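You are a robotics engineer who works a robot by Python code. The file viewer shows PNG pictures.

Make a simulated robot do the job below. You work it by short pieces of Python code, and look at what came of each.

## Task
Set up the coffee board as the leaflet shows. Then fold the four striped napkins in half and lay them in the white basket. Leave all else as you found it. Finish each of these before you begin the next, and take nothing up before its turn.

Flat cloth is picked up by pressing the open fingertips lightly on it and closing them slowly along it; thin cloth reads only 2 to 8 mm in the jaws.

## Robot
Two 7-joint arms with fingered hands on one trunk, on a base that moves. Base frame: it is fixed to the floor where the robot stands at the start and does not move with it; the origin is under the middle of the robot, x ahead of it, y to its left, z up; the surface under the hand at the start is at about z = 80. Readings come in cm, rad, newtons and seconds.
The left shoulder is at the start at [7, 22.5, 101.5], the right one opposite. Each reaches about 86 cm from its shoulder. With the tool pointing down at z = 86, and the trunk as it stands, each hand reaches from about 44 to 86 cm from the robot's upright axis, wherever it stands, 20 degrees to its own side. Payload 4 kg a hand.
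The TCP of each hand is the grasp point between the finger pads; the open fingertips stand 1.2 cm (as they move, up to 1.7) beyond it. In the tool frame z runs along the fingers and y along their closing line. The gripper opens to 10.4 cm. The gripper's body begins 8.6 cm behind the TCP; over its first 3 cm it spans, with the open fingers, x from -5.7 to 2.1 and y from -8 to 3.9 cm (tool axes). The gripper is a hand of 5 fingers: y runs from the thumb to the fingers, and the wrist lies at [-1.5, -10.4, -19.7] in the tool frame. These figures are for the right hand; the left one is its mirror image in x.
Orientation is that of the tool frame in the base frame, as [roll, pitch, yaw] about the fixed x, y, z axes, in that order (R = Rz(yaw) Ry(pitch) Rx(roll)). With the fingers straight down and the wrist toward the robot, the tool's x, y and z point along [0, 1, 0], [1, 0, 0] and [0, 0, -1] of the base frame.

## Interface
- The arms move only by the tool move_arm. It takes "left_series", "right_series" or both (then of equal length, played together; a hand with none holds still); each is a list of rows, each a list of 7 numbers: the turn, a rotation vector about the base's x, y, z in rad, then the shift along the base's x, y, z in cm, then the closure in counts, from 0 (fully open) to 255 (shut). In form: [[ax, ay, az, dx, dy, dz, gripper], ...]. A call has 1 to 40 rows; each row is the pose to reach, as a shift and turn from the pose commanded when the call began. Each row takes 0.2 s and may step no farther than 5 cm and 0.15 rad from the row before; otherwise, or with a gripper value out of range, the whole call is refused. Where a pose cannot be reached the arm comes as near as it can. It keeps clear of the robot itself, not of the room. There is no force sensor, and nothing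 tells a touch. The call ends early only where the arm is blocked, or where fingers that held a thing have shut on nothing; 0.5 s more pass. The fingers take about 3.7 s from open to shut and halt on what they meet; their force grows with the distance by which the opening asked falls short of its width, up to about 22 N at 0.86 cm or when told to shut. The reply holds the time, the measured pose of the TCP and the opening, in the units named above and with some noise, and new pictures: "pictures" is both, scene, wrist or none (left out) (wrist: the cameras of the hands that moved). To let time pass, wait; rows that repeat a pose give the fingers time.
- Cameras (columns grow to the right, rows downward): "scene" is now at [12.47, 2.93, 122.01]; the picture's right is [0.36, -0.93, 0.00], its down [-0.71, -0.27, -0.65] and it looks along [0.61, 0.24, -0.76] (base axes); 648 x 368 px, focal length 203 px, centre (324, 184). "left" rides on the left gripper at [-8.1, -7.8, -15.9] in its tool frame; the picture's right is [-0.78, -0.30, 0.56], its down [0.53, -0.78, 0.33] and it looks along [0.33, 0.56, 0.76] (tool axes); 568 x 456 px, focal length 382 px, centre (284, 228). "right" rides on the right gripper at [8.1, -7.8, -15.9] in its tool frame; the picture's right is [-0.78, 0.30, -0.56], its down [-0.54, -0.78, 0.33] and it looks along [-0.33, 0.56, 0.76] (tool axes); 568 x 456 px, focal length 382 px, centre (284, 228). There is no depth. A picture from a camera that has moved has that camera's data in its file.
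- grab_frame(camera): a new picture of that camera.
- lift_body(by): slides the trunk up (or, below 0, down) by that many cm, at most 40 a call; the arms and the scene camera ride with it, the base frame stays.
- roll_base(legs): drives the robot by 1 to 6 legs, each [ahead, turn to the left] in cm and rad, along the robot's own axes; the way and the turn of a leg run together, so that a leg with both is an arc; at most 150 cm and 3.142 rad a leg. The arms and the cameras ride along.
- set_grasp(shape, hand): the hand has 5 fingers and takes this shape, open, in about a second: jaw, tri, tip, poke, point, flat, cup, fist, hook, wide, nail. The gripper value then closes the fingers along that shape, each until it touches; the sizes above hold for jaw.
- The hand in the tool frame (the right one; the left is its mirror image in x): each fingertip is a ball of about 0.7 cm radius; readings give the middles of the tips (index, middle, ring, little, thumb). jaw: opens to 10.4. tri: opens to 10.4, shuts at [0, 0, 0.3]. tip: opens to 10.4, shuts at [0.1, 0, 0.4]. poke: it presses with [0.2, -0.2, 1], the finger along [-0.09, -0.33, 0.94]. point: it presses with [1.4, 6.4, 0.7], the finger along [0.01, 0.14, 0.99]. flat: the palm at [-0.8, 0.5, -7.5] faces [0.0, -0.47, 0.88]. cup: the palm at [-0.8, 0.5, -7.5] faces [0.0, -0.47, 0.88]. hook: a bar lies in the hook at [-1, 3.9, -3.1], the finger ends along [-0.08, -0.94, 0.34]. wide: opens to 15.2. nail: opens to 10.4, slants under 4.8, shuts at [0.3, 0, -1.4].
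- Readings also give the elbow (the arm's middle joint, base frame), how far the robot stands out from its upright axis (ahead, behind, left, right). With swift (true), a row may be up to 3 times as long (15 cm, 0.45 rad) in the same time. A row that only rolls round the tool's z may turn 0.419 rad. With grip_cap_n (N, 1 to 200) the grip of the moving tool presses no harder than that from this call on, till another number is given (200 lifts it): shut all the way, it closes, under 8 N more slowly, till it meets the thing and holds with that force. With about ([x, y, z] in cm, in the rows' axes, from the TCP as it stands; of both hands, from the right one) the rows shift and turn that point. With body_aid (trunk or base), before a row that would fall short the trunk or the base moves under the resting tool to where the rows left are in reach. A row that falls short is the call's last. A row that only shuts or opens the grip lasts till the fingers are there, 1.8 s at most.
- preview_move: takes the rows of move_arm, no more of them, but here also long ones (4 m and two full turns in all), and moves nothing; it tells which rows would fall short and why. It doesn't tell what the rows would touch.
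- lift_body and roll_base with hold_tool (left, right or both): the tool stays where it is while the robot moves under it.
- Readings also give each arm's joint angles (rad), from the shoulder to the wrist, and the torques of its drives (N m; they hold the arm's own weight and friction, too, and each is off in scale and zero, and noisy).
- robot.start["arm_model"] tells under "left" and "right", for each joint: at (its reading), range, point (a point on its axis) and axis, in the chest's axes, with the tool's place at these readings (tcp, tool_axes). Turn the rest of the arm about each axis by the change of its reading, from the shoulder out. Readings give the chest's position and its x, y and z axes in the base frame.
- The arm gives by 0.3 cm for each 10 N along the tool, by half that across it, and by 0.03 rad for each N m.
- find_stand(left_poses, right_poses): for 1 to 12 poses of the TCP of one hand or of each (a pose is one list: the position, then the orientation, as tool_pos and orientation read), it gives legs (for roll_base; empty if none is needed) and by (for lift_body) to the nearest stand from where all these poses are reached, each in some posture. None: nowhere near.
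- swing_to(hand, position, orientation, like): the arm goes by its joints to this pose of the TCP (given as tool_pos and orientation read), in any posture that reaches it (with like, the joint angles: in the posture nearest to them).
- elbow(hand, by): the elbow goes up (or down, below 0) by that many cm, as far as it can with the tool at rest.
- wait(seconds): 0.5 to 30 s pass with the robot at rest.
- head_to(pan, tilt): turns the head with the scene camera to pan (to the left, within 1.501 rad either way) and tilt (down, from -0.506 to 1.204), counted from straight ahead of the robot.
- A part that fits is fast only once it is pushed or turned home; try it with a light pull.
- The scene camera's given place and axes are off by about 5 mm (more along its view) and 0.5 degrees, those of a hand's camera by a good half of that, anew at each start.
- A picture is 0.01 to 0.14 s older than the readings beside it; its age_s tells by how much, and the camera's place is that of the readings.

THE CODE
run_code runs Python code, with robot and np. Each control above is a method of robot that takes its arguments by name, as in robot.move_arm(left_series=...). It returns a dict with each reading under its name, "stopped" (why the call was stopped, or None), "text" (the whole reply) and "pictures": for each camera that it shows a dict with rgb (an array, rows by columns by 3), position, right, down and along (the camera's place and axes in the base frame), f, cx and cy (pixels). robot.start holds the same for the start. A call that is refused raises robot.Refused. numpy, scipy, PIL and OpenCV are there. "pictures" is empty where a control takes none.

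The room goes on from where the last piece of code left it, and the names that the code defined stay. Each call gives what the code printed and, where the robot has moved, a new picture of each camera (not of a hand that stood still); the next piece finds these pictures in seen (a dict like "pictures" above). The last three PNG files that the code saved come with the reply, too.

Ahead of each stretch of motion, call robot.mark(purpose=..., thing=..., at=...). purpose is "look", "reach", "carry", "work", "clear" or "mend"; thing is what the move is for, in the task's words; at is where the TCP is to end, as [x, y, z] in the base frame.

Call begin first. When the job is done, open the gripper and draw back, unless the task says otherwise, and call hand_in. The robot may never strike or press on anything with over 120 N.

Request:
begin()

```text
The code runs in /workdir/runs/start0.
time_s: 0.0
left_tool_pos: [38.26, 38.85, 93.01]
left_orientation: [3.142, 0.002, 1.571]
left_gripper_width: 10.37
left_shape: jaw
left_fingertips: [[-0.62, 5.84, 0.26], [1.12, 5.91, 0.4], [2.76, 5.98, 0.04], [4.4, 5.7, -1.95], [-0.03, -6.03, 0.2]]
left_joint angles: [0.129, 1.206, 0.574, 2.307, 1.353, -1.801, 0.522]
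left_joint torques: [5.56, 11.48, 5.13, -0.75, -0.47, 0.74, 0.06]
left_elbow: [10.0, 53.7, 91.0]
right_tool_pos: [50.8, 2.91, 103.68]
right_orientation: [3.142, 0.0, 1.571]
right_gripper_width: 10.37
right_shape: jaw
right_fingertips: [[0.6, 5.8, 0.31], [-1.04, 5.89, 0.33], [-2.84, 5.9, -0.07], [-4.3, 5.67, -1.89], [0.01, -5.81, 0.22]]
right_joint angles: [1.943, 0.225, -1.316, 1.644, -1.827, 1.775, -1.784]
right_joint torques: [12.55, 1.94, 8.93, -4.41, -0.65, -0.14, 0.06]
right_elbow: [37.2, -28.01, 113.8]
trunk travel left (down, up): [-51.0, 43.0]
robot x, y, heading: [0.1, 0.03, 0.005]
stands out: [58.0, 27.0, 61.0, 34.0]
chest position: [0.01, 0.02, 101.48]
chest axes: [[1.0, 0.0, -0.0001], [0.0, 1.0, -0.0002], [0.0001, 0.0002, 1.0]]
head pan, tilt: [0.372, 0.86]
at 0 s; pictures: scene, right, left
```

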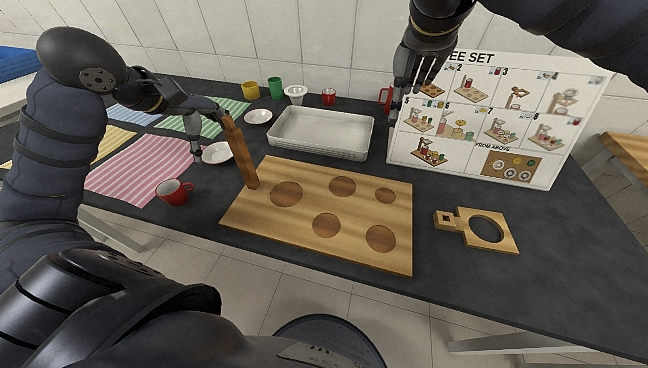

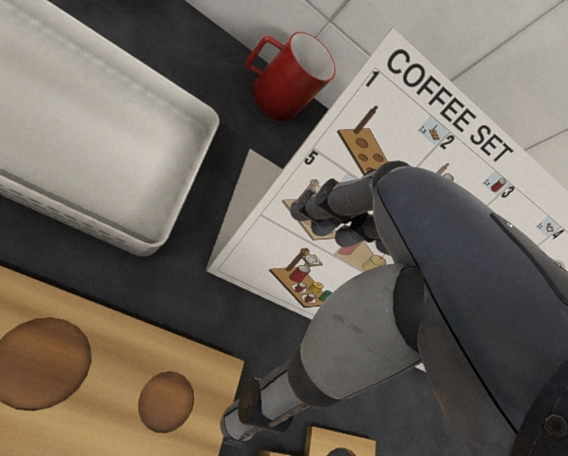

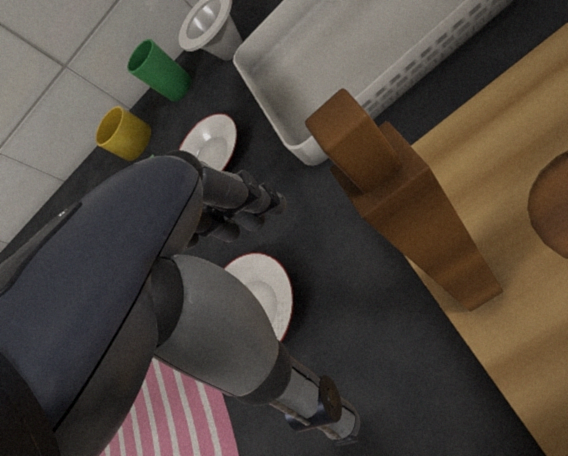

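```python
import numpy as np, cv2, json
from PIL import Image
S=robot.start
print(S.keys())
for k,v in S['pictures'].items():
    print(k,{a:b for a,b in v.items() if a!='rgb'}, v['rgb'].shape)
print(json.dumps(S['arm_model'],default=lambda o:np.asarray(o).tolist()))
def save(img,name,box=None,s=3):
    a=np.asarray(img)
    if box: a=a[box[1]:box[3],box[0]:box[2]]
    Image.fromarray(cv2.resize(a,None,fx=s,fy=s,interpolation=cv2.INTER_CUBIC)).save(name)
save(S['pictures']['scene']['rgb'],'scene.png',s=3)
save(S['pictures']['scene']['rgb'],'leaf.png',(380,40,620,200),s=6)
```

```text
dict_keys(['stopped', 'text', 'time_s', 'left_tool_pos', 'left_orientation', 'left_gripper_width', 'left_shape', 'left_fingertips', 'left_joint angles', 'left_joint torques', 'left_elbow', 'right_tool_pos', 'right_orientation', 'right_gripper_width', 'right_shape', 'right_fingertips', 'right_joint angles', 'right_joint torques', 'right_elbow', 'trunk travel left (down, up)', 'robot x, y, heading', 'stands out', 'chest position', 'chest axes', 'head pan, tilt', 'pictures', 'arm_model'])
scene {'position': array([ 12.47,   2.93, 122.01]), 'right': array([ 3.626e-01, -9.320e-01,  1.000e-04]), 'down': array([-0.7065, -0.2749, -0.6522]), 'along': array([ 0.6078,  0.2364, -0.7581]), 'f': 203.3, 'cx': 324.0, 'cy': 184.0, 'age_s': 0.116} (368, 648, 3)
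right {'position': array([ 43.  ,  10.96, 119.61]), 'right': array([ 0.2962, -0.776 ,  0.5568]), 'down': array([-0.7758, -0.5356, -0.3337]), 'along': array([ 0.5571, -0.3331, -0.7607]), 'f': 382.5, 'cx': 284.0, 'cy': 228.0, 'age_s': 0.136} (456, 568, 3)
left {'position': array([ 30.44,  30.85, 108.94]), 'right': array([-0.2944, -0.7767, -0.5569]), 'down': array([-0.7772,  0.5337, -0.3335]), 'along': array([ 0.5562,  0.3347, -0.7607]), 'f': 382.5, 'cx': 284.0, 'cy': 228.0, 'age_s': 0.135} (456, 568, 3)
{"left": {"at": [0.12933, 1.2069, 0.57474, 2.3075, 1.35315, -1.80048, 0.52203], "range": [[-1.15192, 2.96706], [-0.40143, 2.56563], [-2.56563, 2.56563], [0.03491, 2.51327], [-2.86234, 2.86234], [-2.00713, 2.00713], [-3.00197, 3.00197]], "point": [[6.99, 15.48, 0.01], [6.99, 22.48, 0.01], [7.44, 31.73, -3.48], [10.04, 53.71, -10.41], [16.46, 50.54, -3.26], [27.78, 40.33, 11.29], [31.09, 40.32, 6.9]], "axis": [[0.0, -1.0, -0.0002], [0.9916, 0.0, 0.1291], [-0.046, -0.9346, 0.3528], [0.6403, -0.2987, -0.7077], [-0.5371, 0.4847, -0.6904], [-0.398, -0.8672, -0.2992], [-0.6019, 0.0008, 0.7986]], "slides": [false, false, false, false, false, false, false], "tcp": [38.23, 38.81, -8.43], "tool_axes": [[-0.0002, 1.0, -0.0011], [1.0, 0.0002, 0.0001], [0.0001, -0.0011, -1.0]]}, "right": {"at": [1.94325, 0.22497, -1.31685, 1.64393, -1.82788, 1.775, -1.78338], "range": [[-1.15192, 2.96706], [-0.40143, 2.56563], [-2.56563, 2.56563], [0.03491, 2.51327], [-2.86234, 2.86234], [-2.00713, 2.00713], [-3.00197, 3.00197]], "point": [[6.99, -15.52, 0.0], [6.99, -22.52, 0.0], [15.97, -24.73, 3.52], [37.17, -27.99, 12.34], [39.42, -18.8, 15.93], [40.32, 1.37, 21.96], [43.63, 1.37, 17.57]], "axis": [[0.0, -1.0, -0.0002], [0.3641, 0.0002, -0.9314], [0.9079, -0.2231, 0.3548], [-0.4046, -0.2451, 0.881],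 [0.0429, 0.9572, 0.2861], [-0.7806, 0.2109, -0.5884], [0.6019, -0.0002, -0.7986]], "slides": [false, false, false, false, false, false, false], "tcp": [50.77, 2.87, 2.24], "tool_axes": [[0.0001, 1.0, -0.0002], [1.0, -0.0001, 0.0001], [0.0001, -0.0002, -1.0]]}}
at 0 s; pictures: scene.png, leaf.png
```

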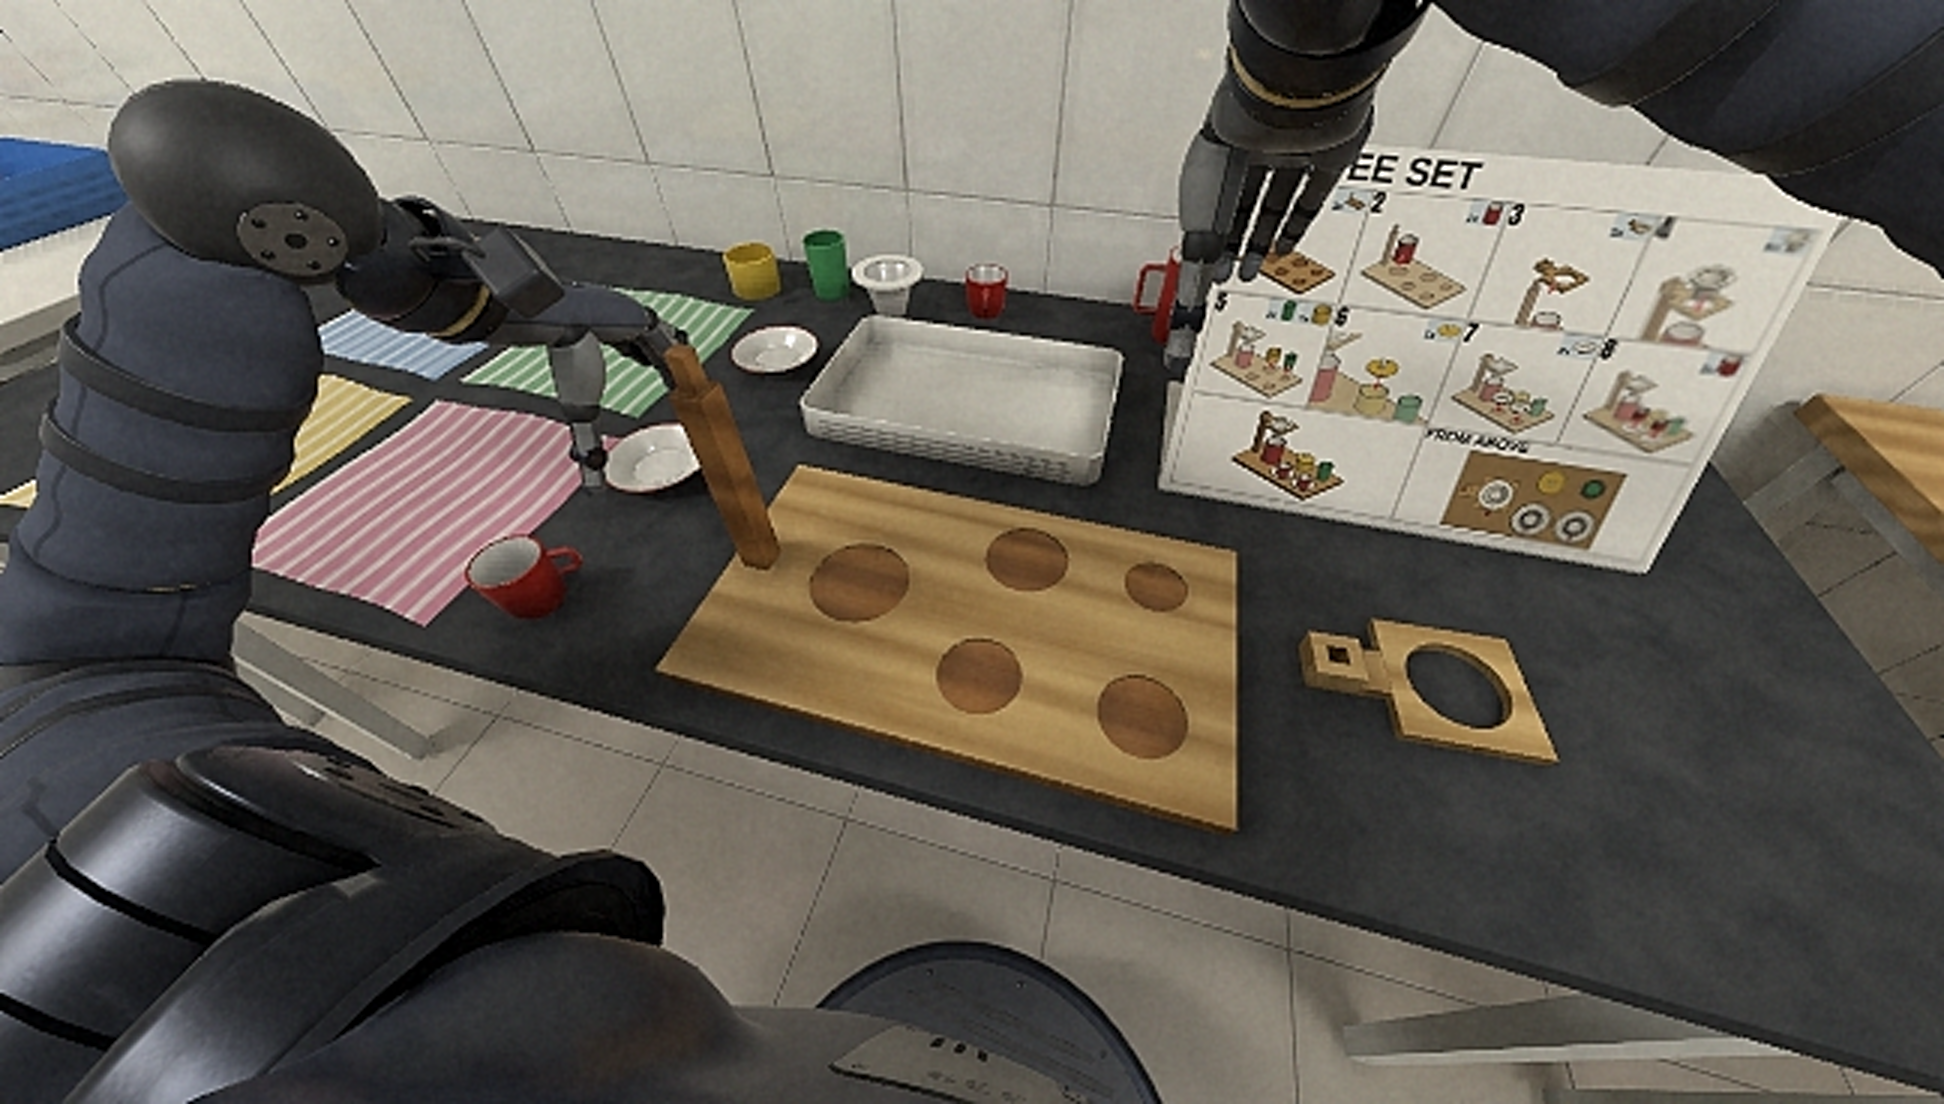

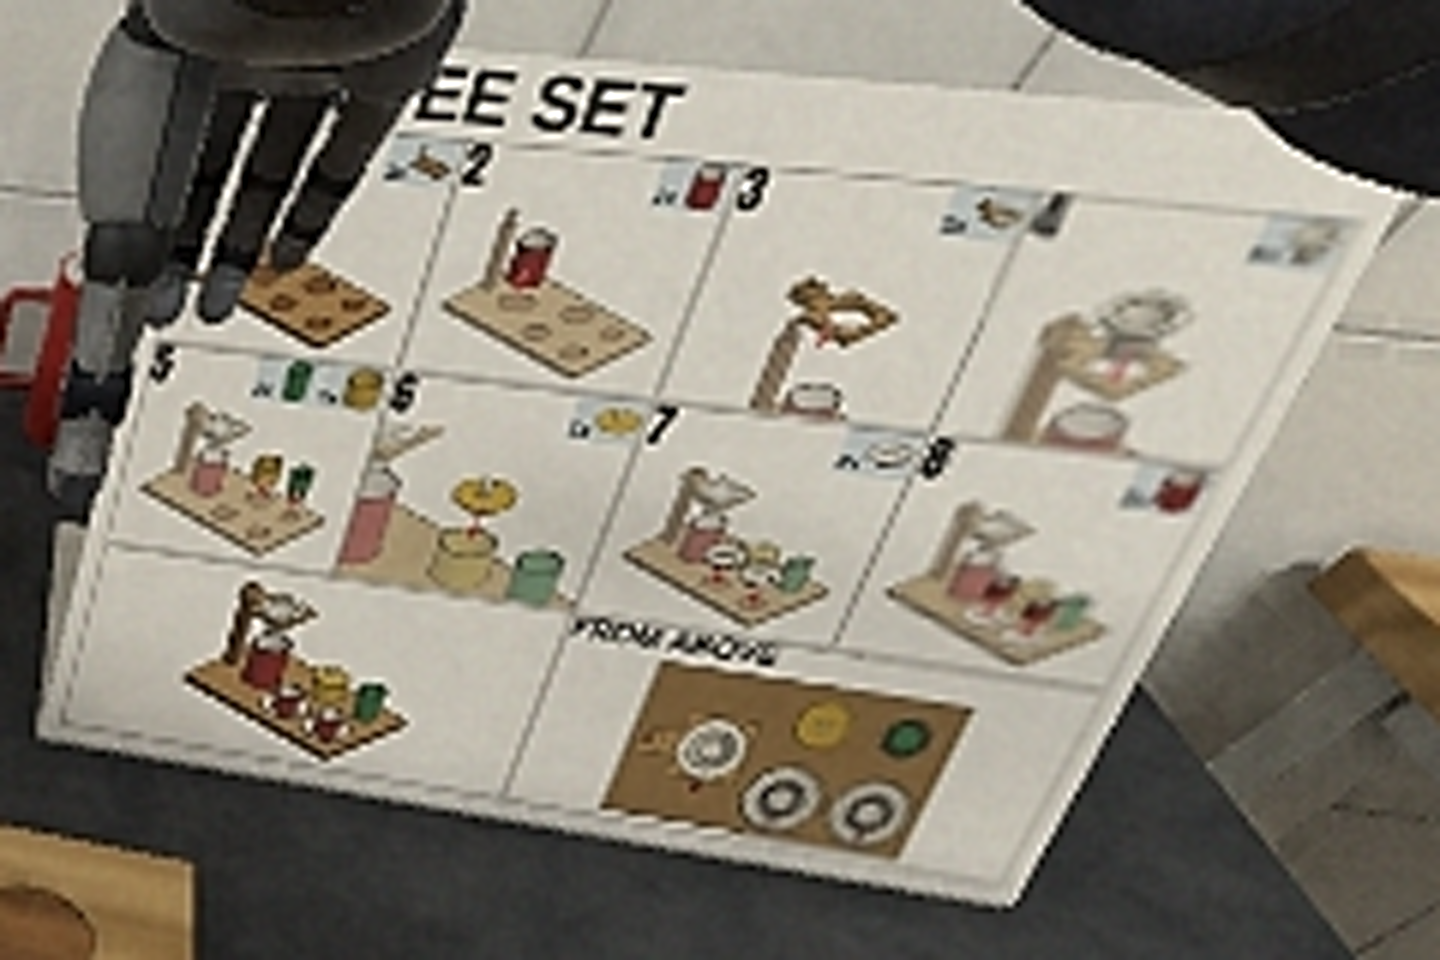

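```python
from scipy.spatial.transform import Rotation as Rot
def ray(p,u,v):
    d=np.array(p['along'])+np.array(p['right'])*(u-p['cx'])/p['f']+np.array(p['down'])*(v-p['cy'])/p['f']
    return np.array(p['position'],float),d/np.linalg.norm(d)
def onz(p,u,v,z=80):
    o,d=ray(p,u,v); return o+d*(z-o[2])/d[2]
def proj(p,X):
    X=np.asarray(X,float)-np.array(p['position'])
    z=X@np.array(p['along'])
    return np.stack([p['cx']+p['f']*(X@np.array(p['right']))/z,p['cy']+p['f']*(X@np.array(p['down']))/z],-1)
def tri(*obs):
    A=np.zeros((3,3));b=np.zeros(3)
    for p,u,v in obs:
        o,d=ray(p,u,v);M=np.eye(3)-np.outer(d,d);A+=M;b+=M@o
    X=np.linalg.solve(A,b)
    return X,[np.round(proj(p,X)-[u,v],1) for p,u,v in obs]
def avg(cam,n=6):
    fs=[robot.grab_frame(camera=cam)['pictures'][cam] for i in range(n)]
    p=dict(fs[-1]);p['rgb']=np.mean([f['rgb'].astype(float) for f in fs],0).round().astype(np.uint8)
    for k in ['position','right','down','along']: p[k]=np.mean([f[k] for f in fs],0)
    return p
np.set_printoptions(precision=2,suppress=True,linewidth=160)
P0={c:avg(c) for c in ['scene','left','right']}
sc=P0['scene']
for n,(u,v) in dict(bNL=(657,668),bNR=(1237,826),bFR=(1237,551),bFL=(800,466),post=(760,565),rPot=(859,582),rY=(1027,559),rG=(1156,587),rS1=(979,676),rS2=(1142,716),hole=(1338,655),ring=(1458,686),cup1=(535,600),s1=(655,462),s2=(773,352),yel=(755,288),grn=(830,290),drip=(890,305),cup2=(986,310),pot=(1175,340),leafL=(1160,487),leafR=(1647,572),bk1=(805,430),bk2=(1095,483)).items():
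    print(n,onz(sc,u/3,v/3,80),onz(sc,u/3,v/3,81.5))
save(P0['right']['rgb'],'r.png',s=3);save(P0['left']['rgb'],'l.png',s=3)
```

```text
bNL [26.1  34.62 80.  ] [25.61 33.49 81.5 ]
bNR [30.37 -8.74 80.  ] [29.73 -8.33 81.5 ]
bFR [55.01 -6.4  80.  ] [53.49 -6.07 81.5 ]
bFL [50.63 36.86 80.  ] [49.27 35.65 81.5 ]
post [37.87 33.1  80.  ] [36.96 32.03 81.5 ]
rPot [39.36 23.96 80.  ] [38.4  23.21 81.5 ]
rY [47.17 11.12 80.  ] [45.93 10.82 81.5 ]
rG [48.2  -0.27 80.  ] [46.93 -0.15 81.5 ]
rS1 [34.56 10.94 80.  ] [33.77 10.65 81.5 ]
rS2 [35.82 -1.45 80.  ] [34.99 -1.29 81.5 ]
hole [ 46.64 -14.94  80.  ] [ 45.42 -14.3   81.5 ]
ring [ 47.03 -23.48  80.  ] [ 45.8  -22.54  81.5 ]
cup1 [27.64 48.73 80.  ] [27.1 47.1 81.5]
s1 [45.7  51.25 80.  ] [44.51 49.53 81.5 ]
s2 [68.13 51.61 80.  ] [66.15 49.87 81.5 ]
yel [81.74 63.58 80.  ] [79.27 61.42 81.5 ]
grn [85.15 53.16 80.  ] [82.55 51.37 81.5 ]
drip [84.35 43.16 80.  ] [81.78 41.72 81.5 ]
cup2 [87.89 30.2  80.  ] [85.2  29.22 81.5 ]
pot [89.48  4.65 80.  ] [86.73  4.59 81.5 ]
leafL [60.97  1.61 80.  ] [59.23  1.66 81.5 ]
leafR [ 65.61 -40.41  80.  ] [ 63.72 -38.86  81.5 ]
bk1 [55.96 39.51 80.  ] [54.41 38.21 81.5 ]
bk2 [59.18  7.81 80.  ] [57.51  7.64 81.5 ]
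at 0 s; pictures: r.png, l.png
```

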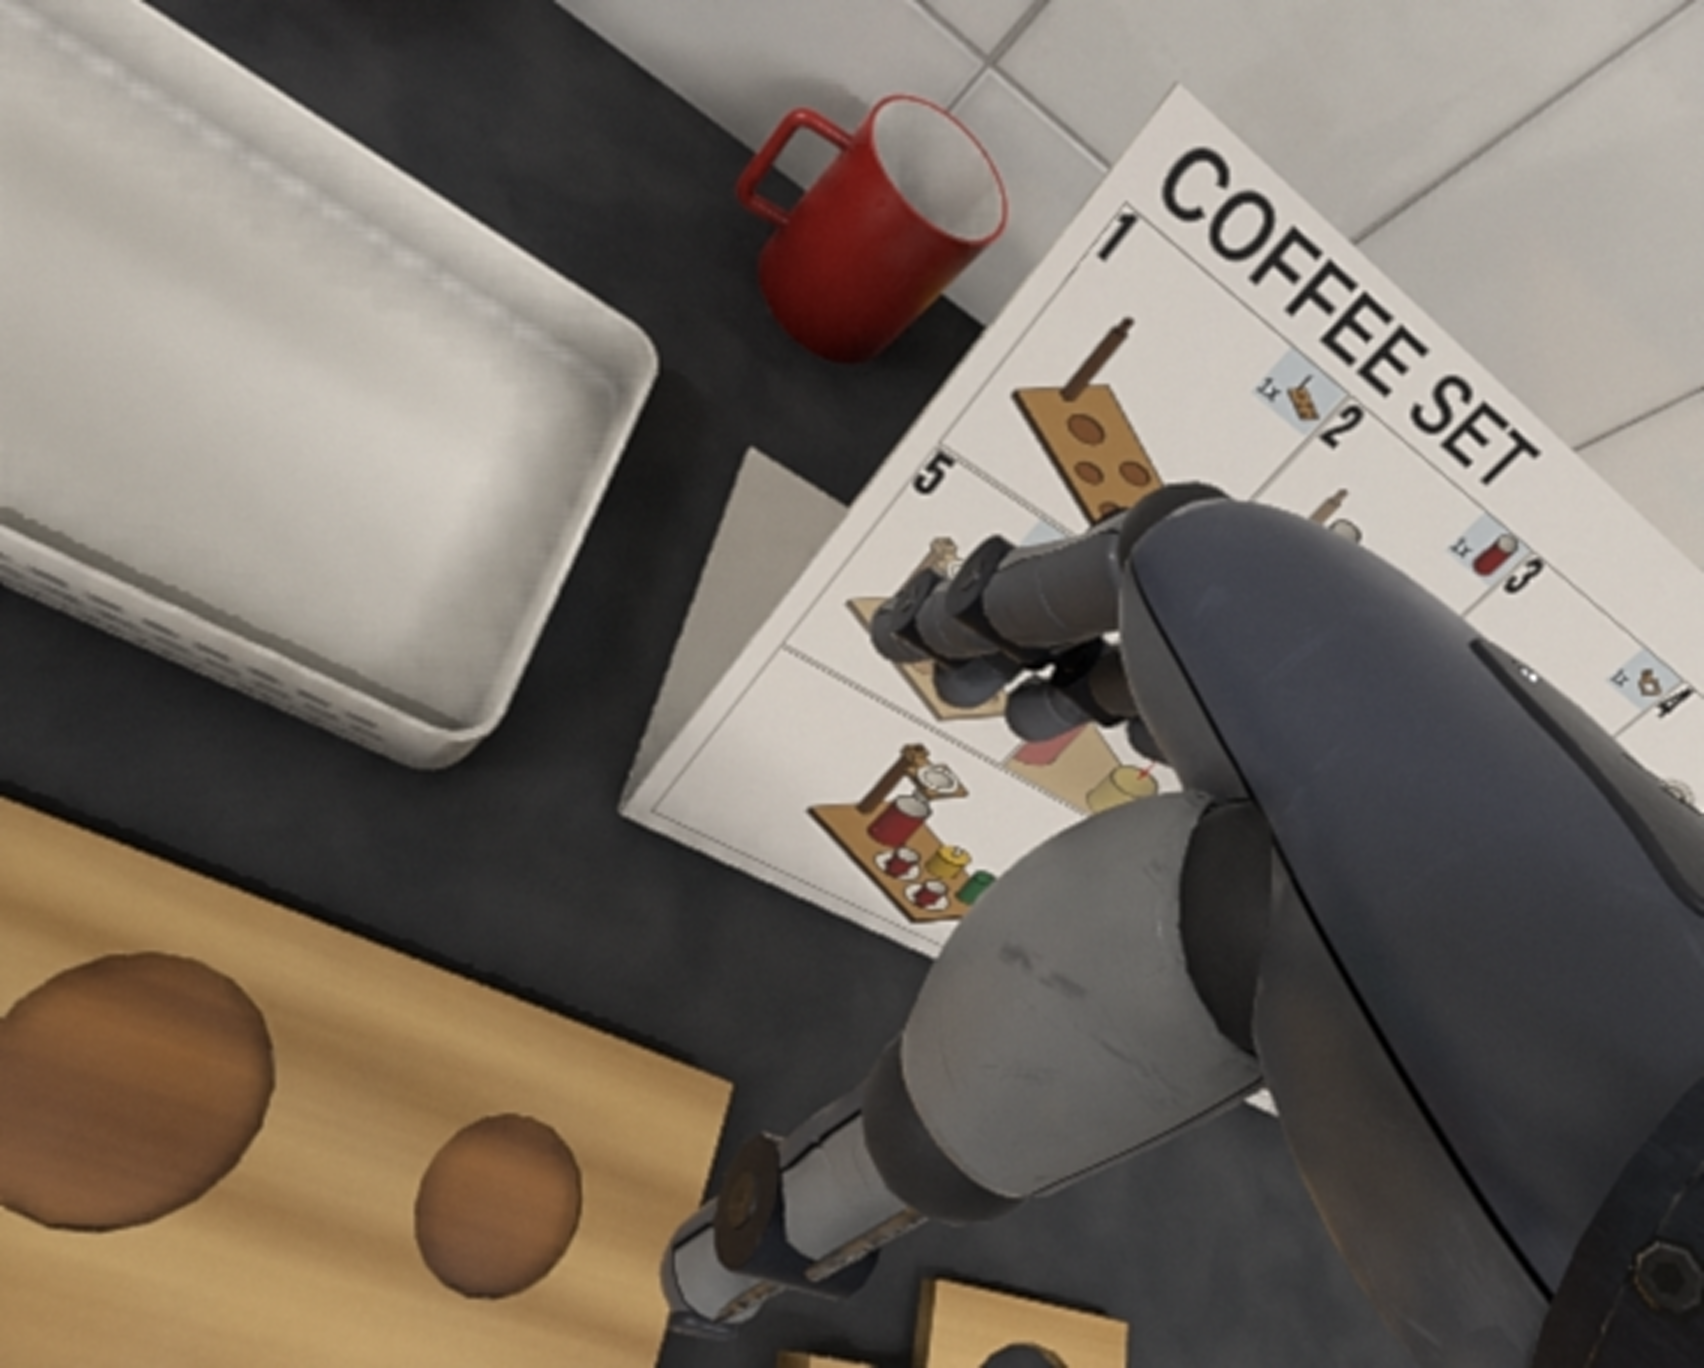

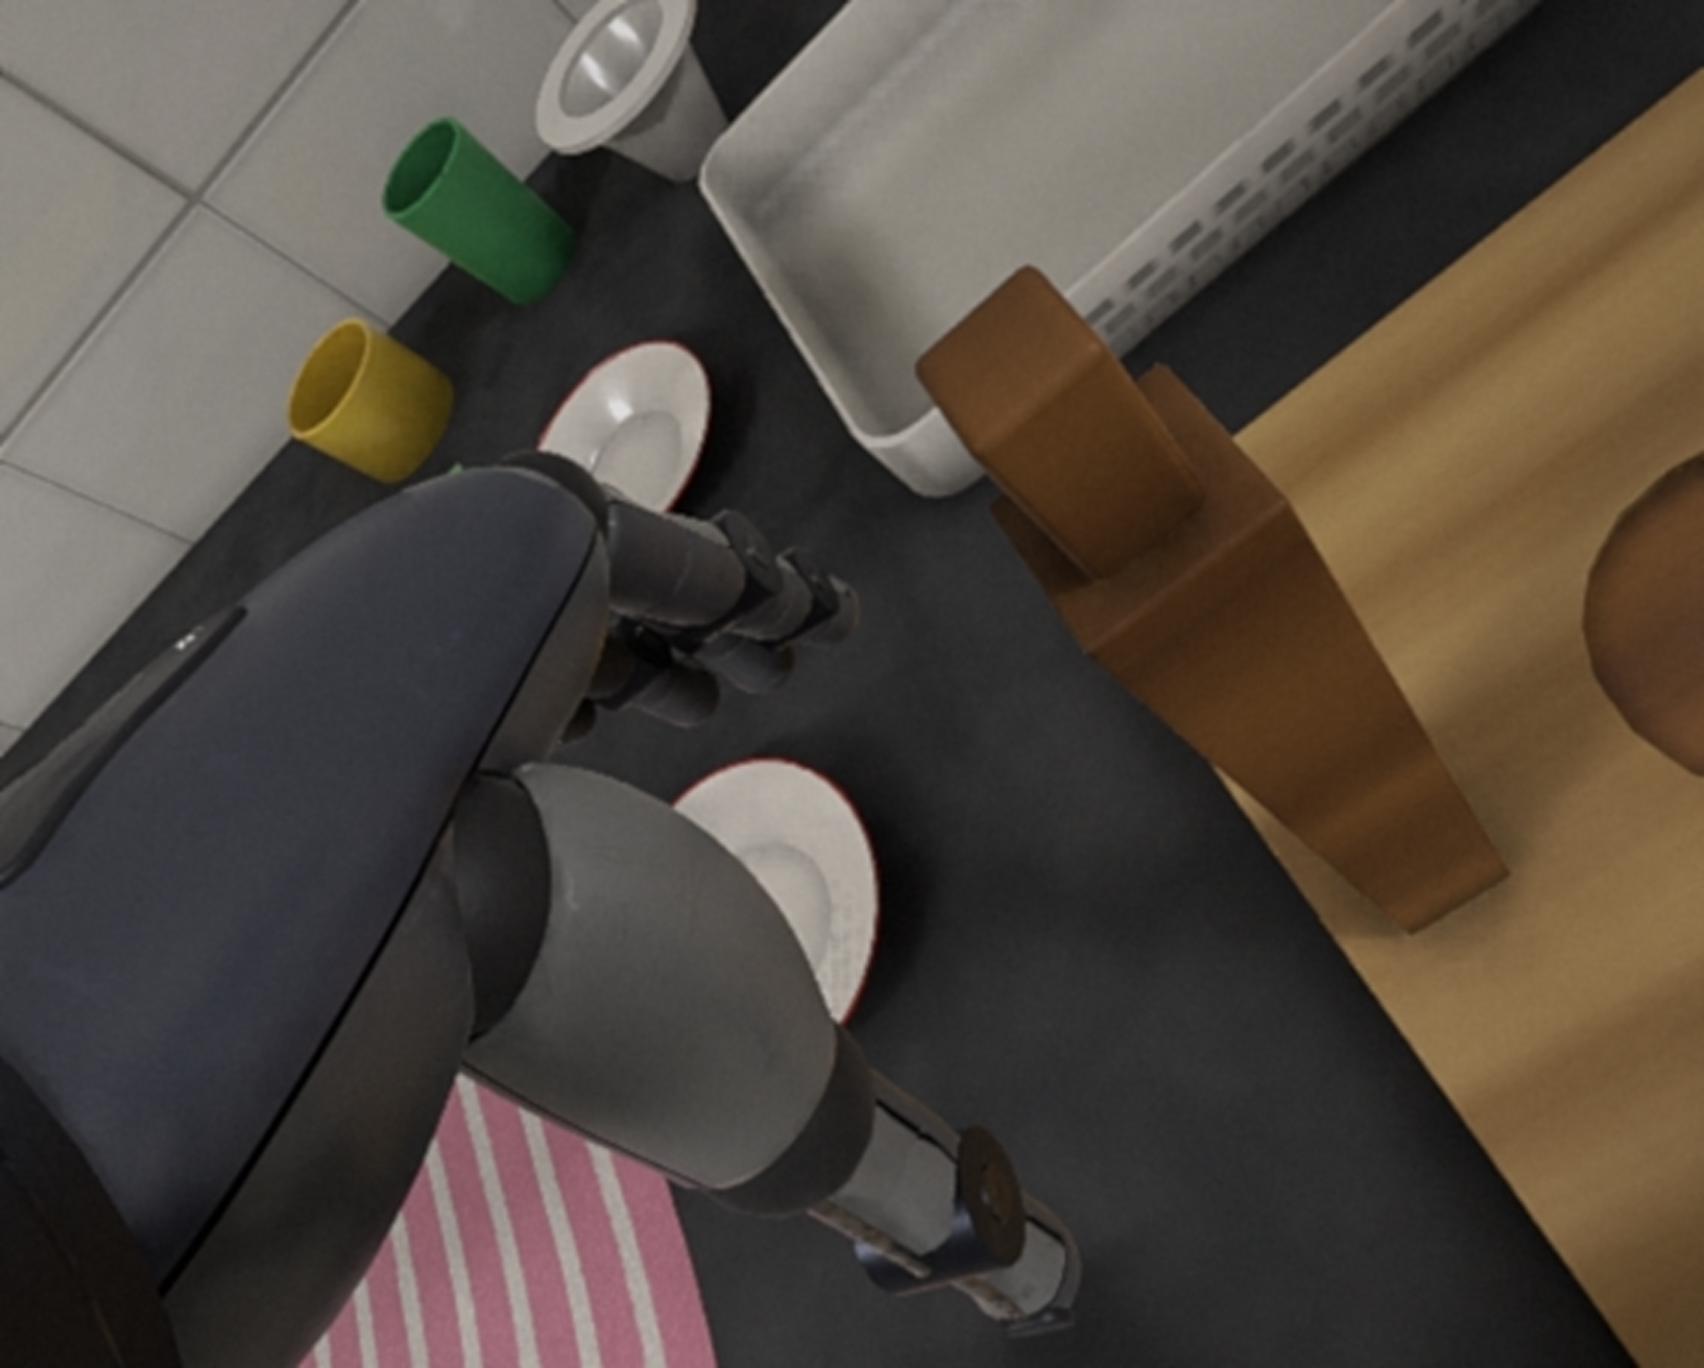

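```python
robot.mark(purpose='look',thing='leaflet')
r=robot.head_to(pan=-0.45,tilt=0.6)
PA=avg('scene',8)
save(PA['rgb'],'a.png',s=3)
robot.mark(purpose='look',thing='napkins and the parts of the coffee set')
r=robot.head_to(pan=1.05,tilt=0.65)
PB=avg('scene',8)
save(PB['rgb'],'b.png',s=3)
print(r['text'])
```

```text
time_s: 3.5
left_tool_pos: [38.26, 38.85, 93.01]
left_orientation: [3.142, 0.002, 1.571]
left_gripper_width: 10.37
left_shape: jaw
left_fingertips: [[-0.62, 5.84, 0.26], [1.12, 5.91, 0.4], [2.76, 5.98, 0.04], [4.4, 5.7, -1.95], [-0.03, -6.03, 0.2]]
left_joint angles: [0.129, 1.206, 0.574, 2.307, 1.353, -1.801, 0.522]
left_joint torques: [5.57, 11.19, 5.02, -0.6, -0.44, 0.7, 0.07]
left_elbow: [10.0, 53.7, 91.1]
right_tool_pos: [50.8, 2.91, 103.68]
right_orientation: [3.142, 0.0, 1.571]
right_gripper_width: 10.37
right_shape: jaw
right_fingertips: [[0.6, 5.8, 0.31], [-1.04, 5.89, 0.33], [-2.84, 5.9, -0.07], [-4.3, 5.67, -1.89], [0.01, -5.81, 0.22]]
right_joint angles: [1.943, 0.225, -1.316, 1.644, -1.827, 1.775, -1.784]
right_joint torques: [12.53, 1.59, 8.64, -4.58, -0.64, -0.14, 0.11]
right_elbow: [37.2, -28.01, 113.8]
trunk travel left (down, up): [-51.0, 43.0]
robot x, y, heading: [0.1, 0.03, 0.005]
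stands out: [58.0, 27.0, 61.0, 34.0]
chest position: [0.01, 0.02, 101.48]
chest axes: [[1.0, 0.0, -0.0001], [0.0, 1.0, -0.0002], [0.0001, 0.0002, 1.0]]
head pan, tilt: [1.051, 0.648]
at 4 s; pictures: scene, a.png, b.png
```

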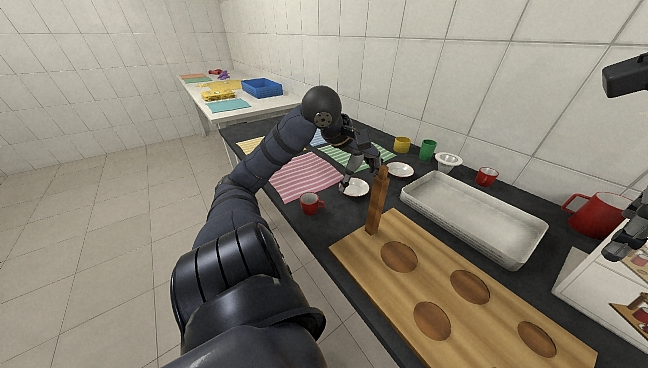

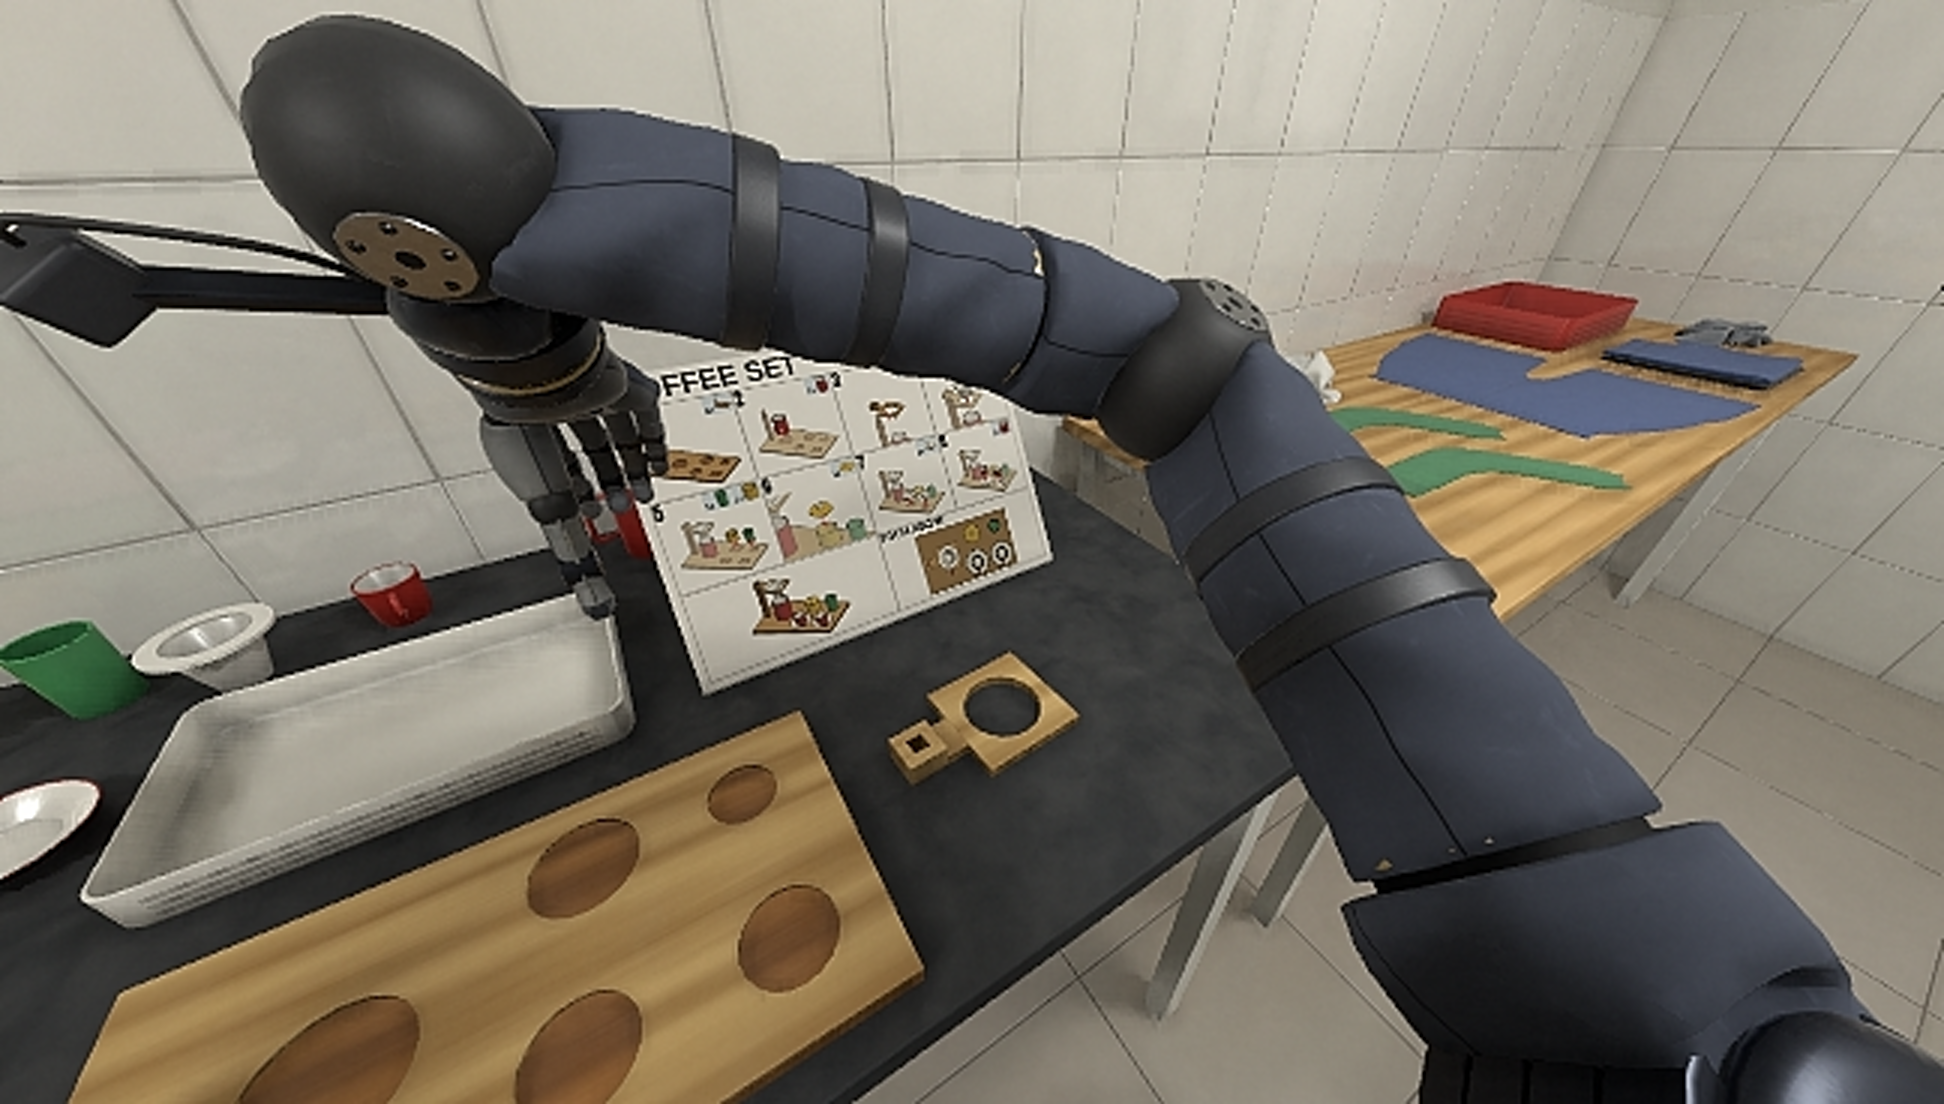

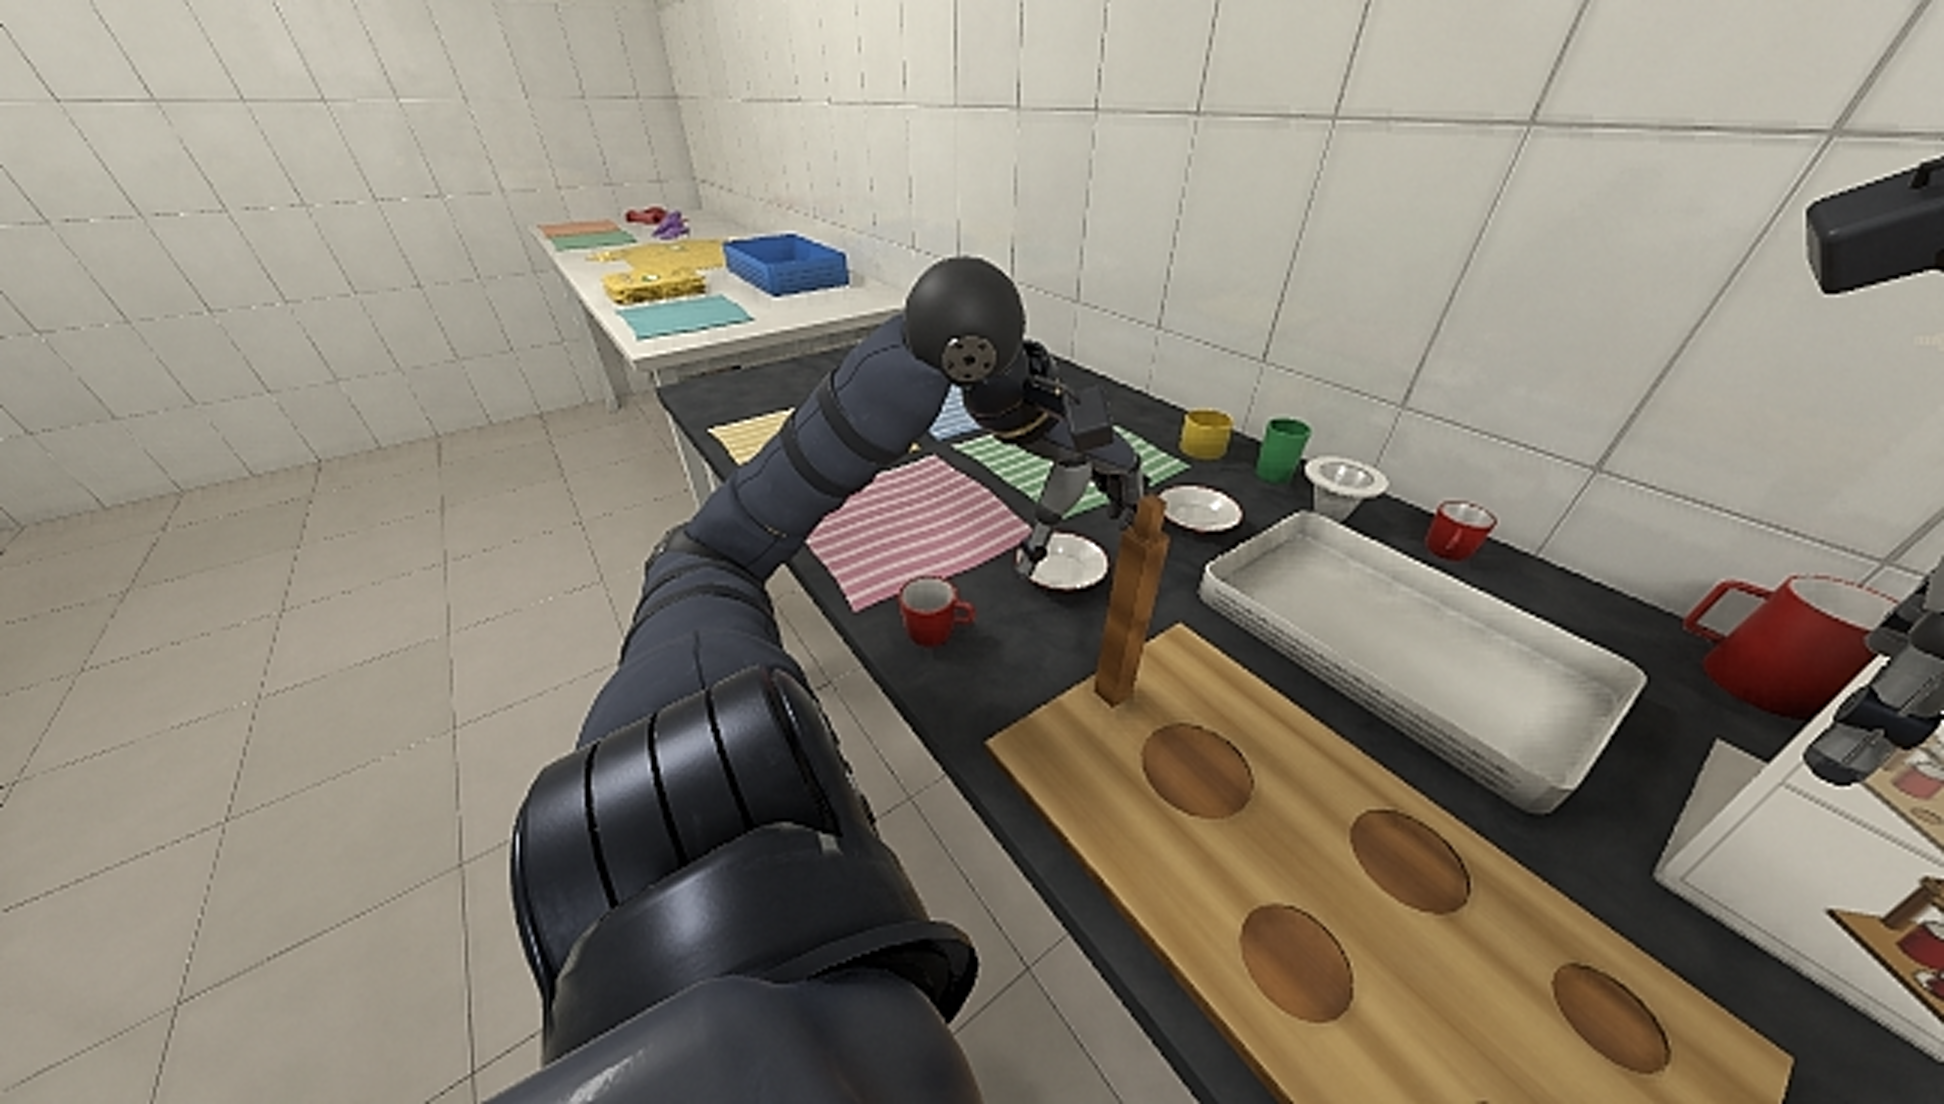

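```python
from scipy.optimize import least_squares
AM=S['arm_model']
def fk_all(h,q):
    m=AM[h];R=np.eye(3);t=np.zeros(3);pts=[];axs=[]
    for i in range(7):
        p=R@np.array(m['point'][i])+t;a=R@np.array(m['axis'][i]);a/=np.linalg.norm(a)
        pts.append(p);axs.append(a)
        Ri=Rot.from_rotvec(a*(q[i]-m['at'][i])).as_matrix()
        R=Ri@R;t=Ri@(t-p)+p
    return R@np.array(m['tcp'])+t,R@np.array(m['tool_axes']).T,np.array(pts),np.array(axs)
for h in ['left','right']:
    p,R,pts,axs=fk_all(h,AM[h]['at']);print(p,pts,np.linalg.norm(pts[3]-pts[1]),np.linalg.norm(pts[5]-pts[3]),R.T@(pts[5]-p),R.T@(pts[6]-p))
R_,L_=P0['right'],P0['left']
print('shadow',onz(R_,110,0,80))
print('board FR',tri((sc,1237/3,551/3),(R_,733/3,1085/3)))
print('board FL',tri((sc,800/3,466/3),(PB,1181/3,623/3)))
print('leaf L',tri((sc,1160/3,489/3),(R_,620/3,812/3)))
print('post top',tri((sc,681/3,351/3),(L_,1005/3,345/3)))
print('post base corner',tri((sc,772/3,569/3),(L_,1507/3,875/3)),tri((sc,746/3,566/3),(L_,1410/3,935/3)))
print('yellow top',tri((sc,751/3,254/3),(L_,328/3,378/3)))
print('green top',tri((sc,824/3,238/3),(L_,421/3,168/3)))
print('drip top',tri((sc,887/3,270/3),(L_,612/3,58/3)))
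print('pot top',tri((PB,1850/3,597/3),(R_,938/3,168/3)))
print('s2',tri((sc,774/3,349/3),(L_,620/3,445/3)))
print('table edge',[onz(sc,u/3,v/3,80) for u,v in [(250,612),(1000,825),(1940,1085),(1715,465),(1940,780),(470,222),(1130,312)]])
print(onz(PB,657/3,388/3),onz(PB,1045/3,355/3))
save(P0['scene']['rgb'],'leaf.png',(380,40,620,200),s=7)
```

```text
[38.23 38.81 -8.43] [[  6.99  15.48   0.01]
 [  6.99  22.48   0.01]
 [  7.44  31.73  -3.48]
 [ 10.04  53.71 -10.41]
 [ 16.46  50.54  -3.26]
 [ 27.78  40.33  11.29]
 [ 31.09  40.32   6.9 ]] 33.06345112053489 31.058364412827668 [  1.5  -10.45 -19.72] [  1.49  -7.14 -15.33]
[50.77  2.87  2.24] [[  6.99 -15.52   0.  ]
 [  6.99 -22.52   0.  ]
 [ 15.97 -24.73   3.52]
 [ 37.17 -27.99  12.34]
 [ 39.42 -18.8   15.93]
 [ 40.32   1.37  21.96]
 [ 43.63   1.37  17.57]] 33.06098758355534 31.056021960321964 [ -1.5  -10.45 -19.72] [ -1.5   -7.14 -15.33]
shadow [86.   27.44 80.  ]
board FR (array([53.07, -6.26, 82.19]), [array([ 1.5, -0.4]), array([-3.5, -0.1])])
board FL (array([49.64, 35.94, 81.21]), [array([ 0. , -0.3]), array([-0.1,  0.2])])
leaf L (array([60.5 ,  1.2 , 80.41]), [array([ 1.4, -0.3]), array([-3.7, -0.4])])
post top (array([ 37.34,  31.55, 101.94]), [array([ 0.2, -0.7]), array([2.6, 4.9])])
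post base corner (array([36.56, 30.38, 82.14]), [array([-0.,  0.]), array([-0. , -0.1])]) (array([36.27, 32.71, 81.95]), [array([ 0.4, -0.3]), array([0.1, 1.9])])
yellow top (array([79.56, 60.78, 86.11]), [array([0., 0.]), array([-0.1, -0. ])])
green top (array([82.03, 50.48, 88.66]), [array([0.1, 0.3]), array([-0.7, -0.4])])
drip top (array([80.09, 40.68, 86.99]), [array([0. , 0.2]), array([-0.6, -0.5])])
pot top (array([86.03,  4.44, 92.89]), [array([4.2, 0.1]), array([-4.6, -0.6])])
s2 (array([63.15, 46.9 , 84.4 ]), [array([ 0.1, -0.5]), array([1. , 1.1])])
table edge [array([18.04, 69.99, 80.  ]), array([24.8 ,  5.75, 80.  ]), array([ 30.37, -43.99,  80.  ]), array([ 85.14, -51.39,  80.  ]), array([ 51.02, -53.5 ,  80.  ]), array([ 84.16, 122.36,  80.  ]), array([94.55, 11.57, 80.  ])]
[ 12.65 130.37  80.  ] [ 84.96 109.25  80.  ]
at 4 s; pictures: leaf.png
```

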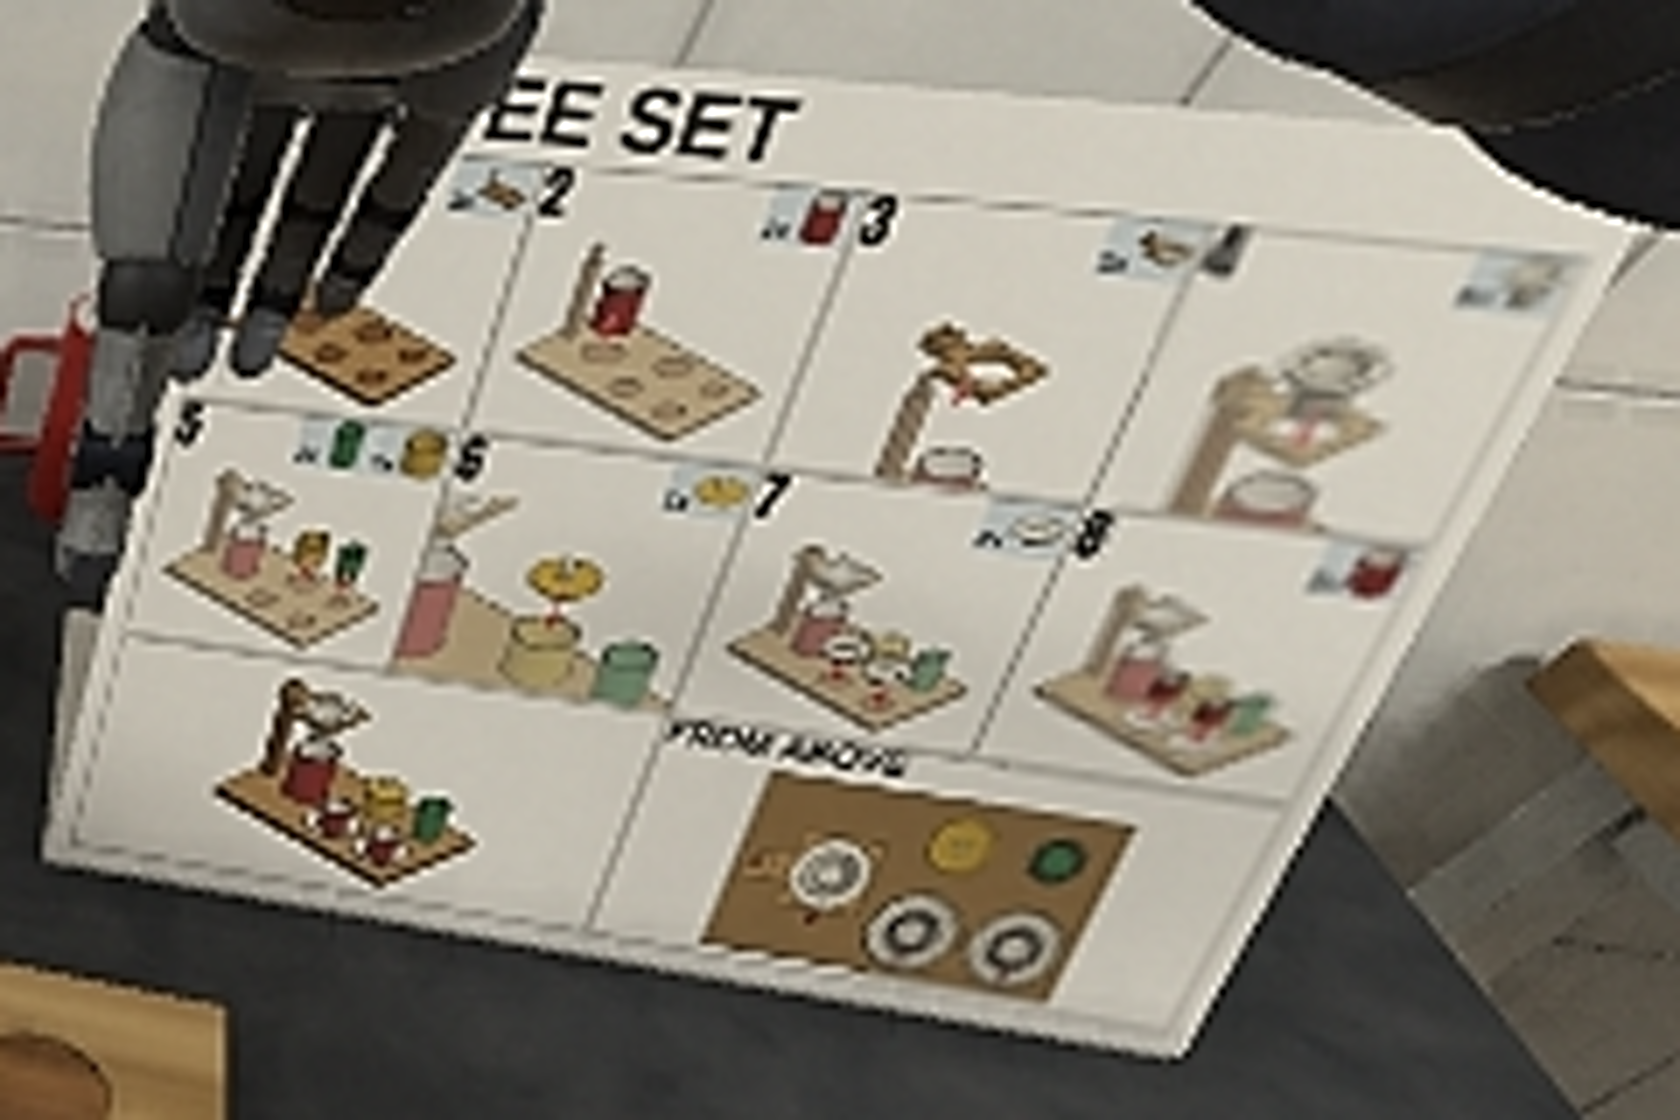

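```python
robot.mark(purpose='look',thing='parts of the coffee set')
r=robot.lift_body(by=22)
r=robot.head_to(pan=0.3,tilt=0.9)
print(r['text'])
P1={c:avg(c) for c in ['scene','left','right']}
save(P1['scene']['rgb'],'s.png',s=3);save(P1['right']['rgb'],'r.png',s=3);save(P1['left']['rgb'],'l.png',s=3)
```

```text
time_s: 8.3
left_tool_pos: [38.25, 38.84, 115.03]
left_orientation: [3.142, 0.002, 1.571]
left_gripper_width: 10.37
left_shape: jaw
left_fingertips: [[-0.62, 5.84, 0.26], [1.12, 5.91, 0.4], [2.76, 5.98, 0.04], [4.4, 5.7, -1.95], [-0.03, -6.03, 0.2]]
left_joint angles: [0.133, 1.213, 0.574, 2.306, 1.358, -1.799, 0.524]
left_joint torques: [5.56, 11.89, 5.0, -0.65, -0.42, 0.71, 0.08]
left_elbow: [10.1, 53.8, 113.1]
right_tool_pos: [50.81, 2.92, 125.68]
right_orientation: [3.142, 0.0, 1.571]
right_gripper_width: 10.37
right_shape: jaw
right_fingertips: [[0.6, 5.8, 0.31], [-1.04, 5.89, 0.33], [-2.84, 5.9, -0.07], [-4.3, 5.67, -1.89], [0.01, -5.81, 0.22]]
right_joint angles: [1.946, 0.223, -1.316, 1.641, -1.826, 1.775, -1.785]
right_joint torques: [12.58, 1.65, 8.69, -4.77, -0.59, -0.2, 0.12]
right_elbow: [37.1, -27.9, 135.8]
trunk travel left (down, up): [-73.0, 21.0]
robot x, y, heading: [0.1, 0.03, 0.005]
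stands out: [58.0, 27.0, 61.0, 34.0]
chest position: [0.02, 0.02, 123.33]
chest axes: [[1.0, 0.0, -0.0001], [0.0, 1.0, -0.0002], [0.0001, 0.0002, 1.0]]
head pan, tilt: [0.302, 0.902]
at 8 s; pictures: scene, right, left, s.png, r.png, l.png
```

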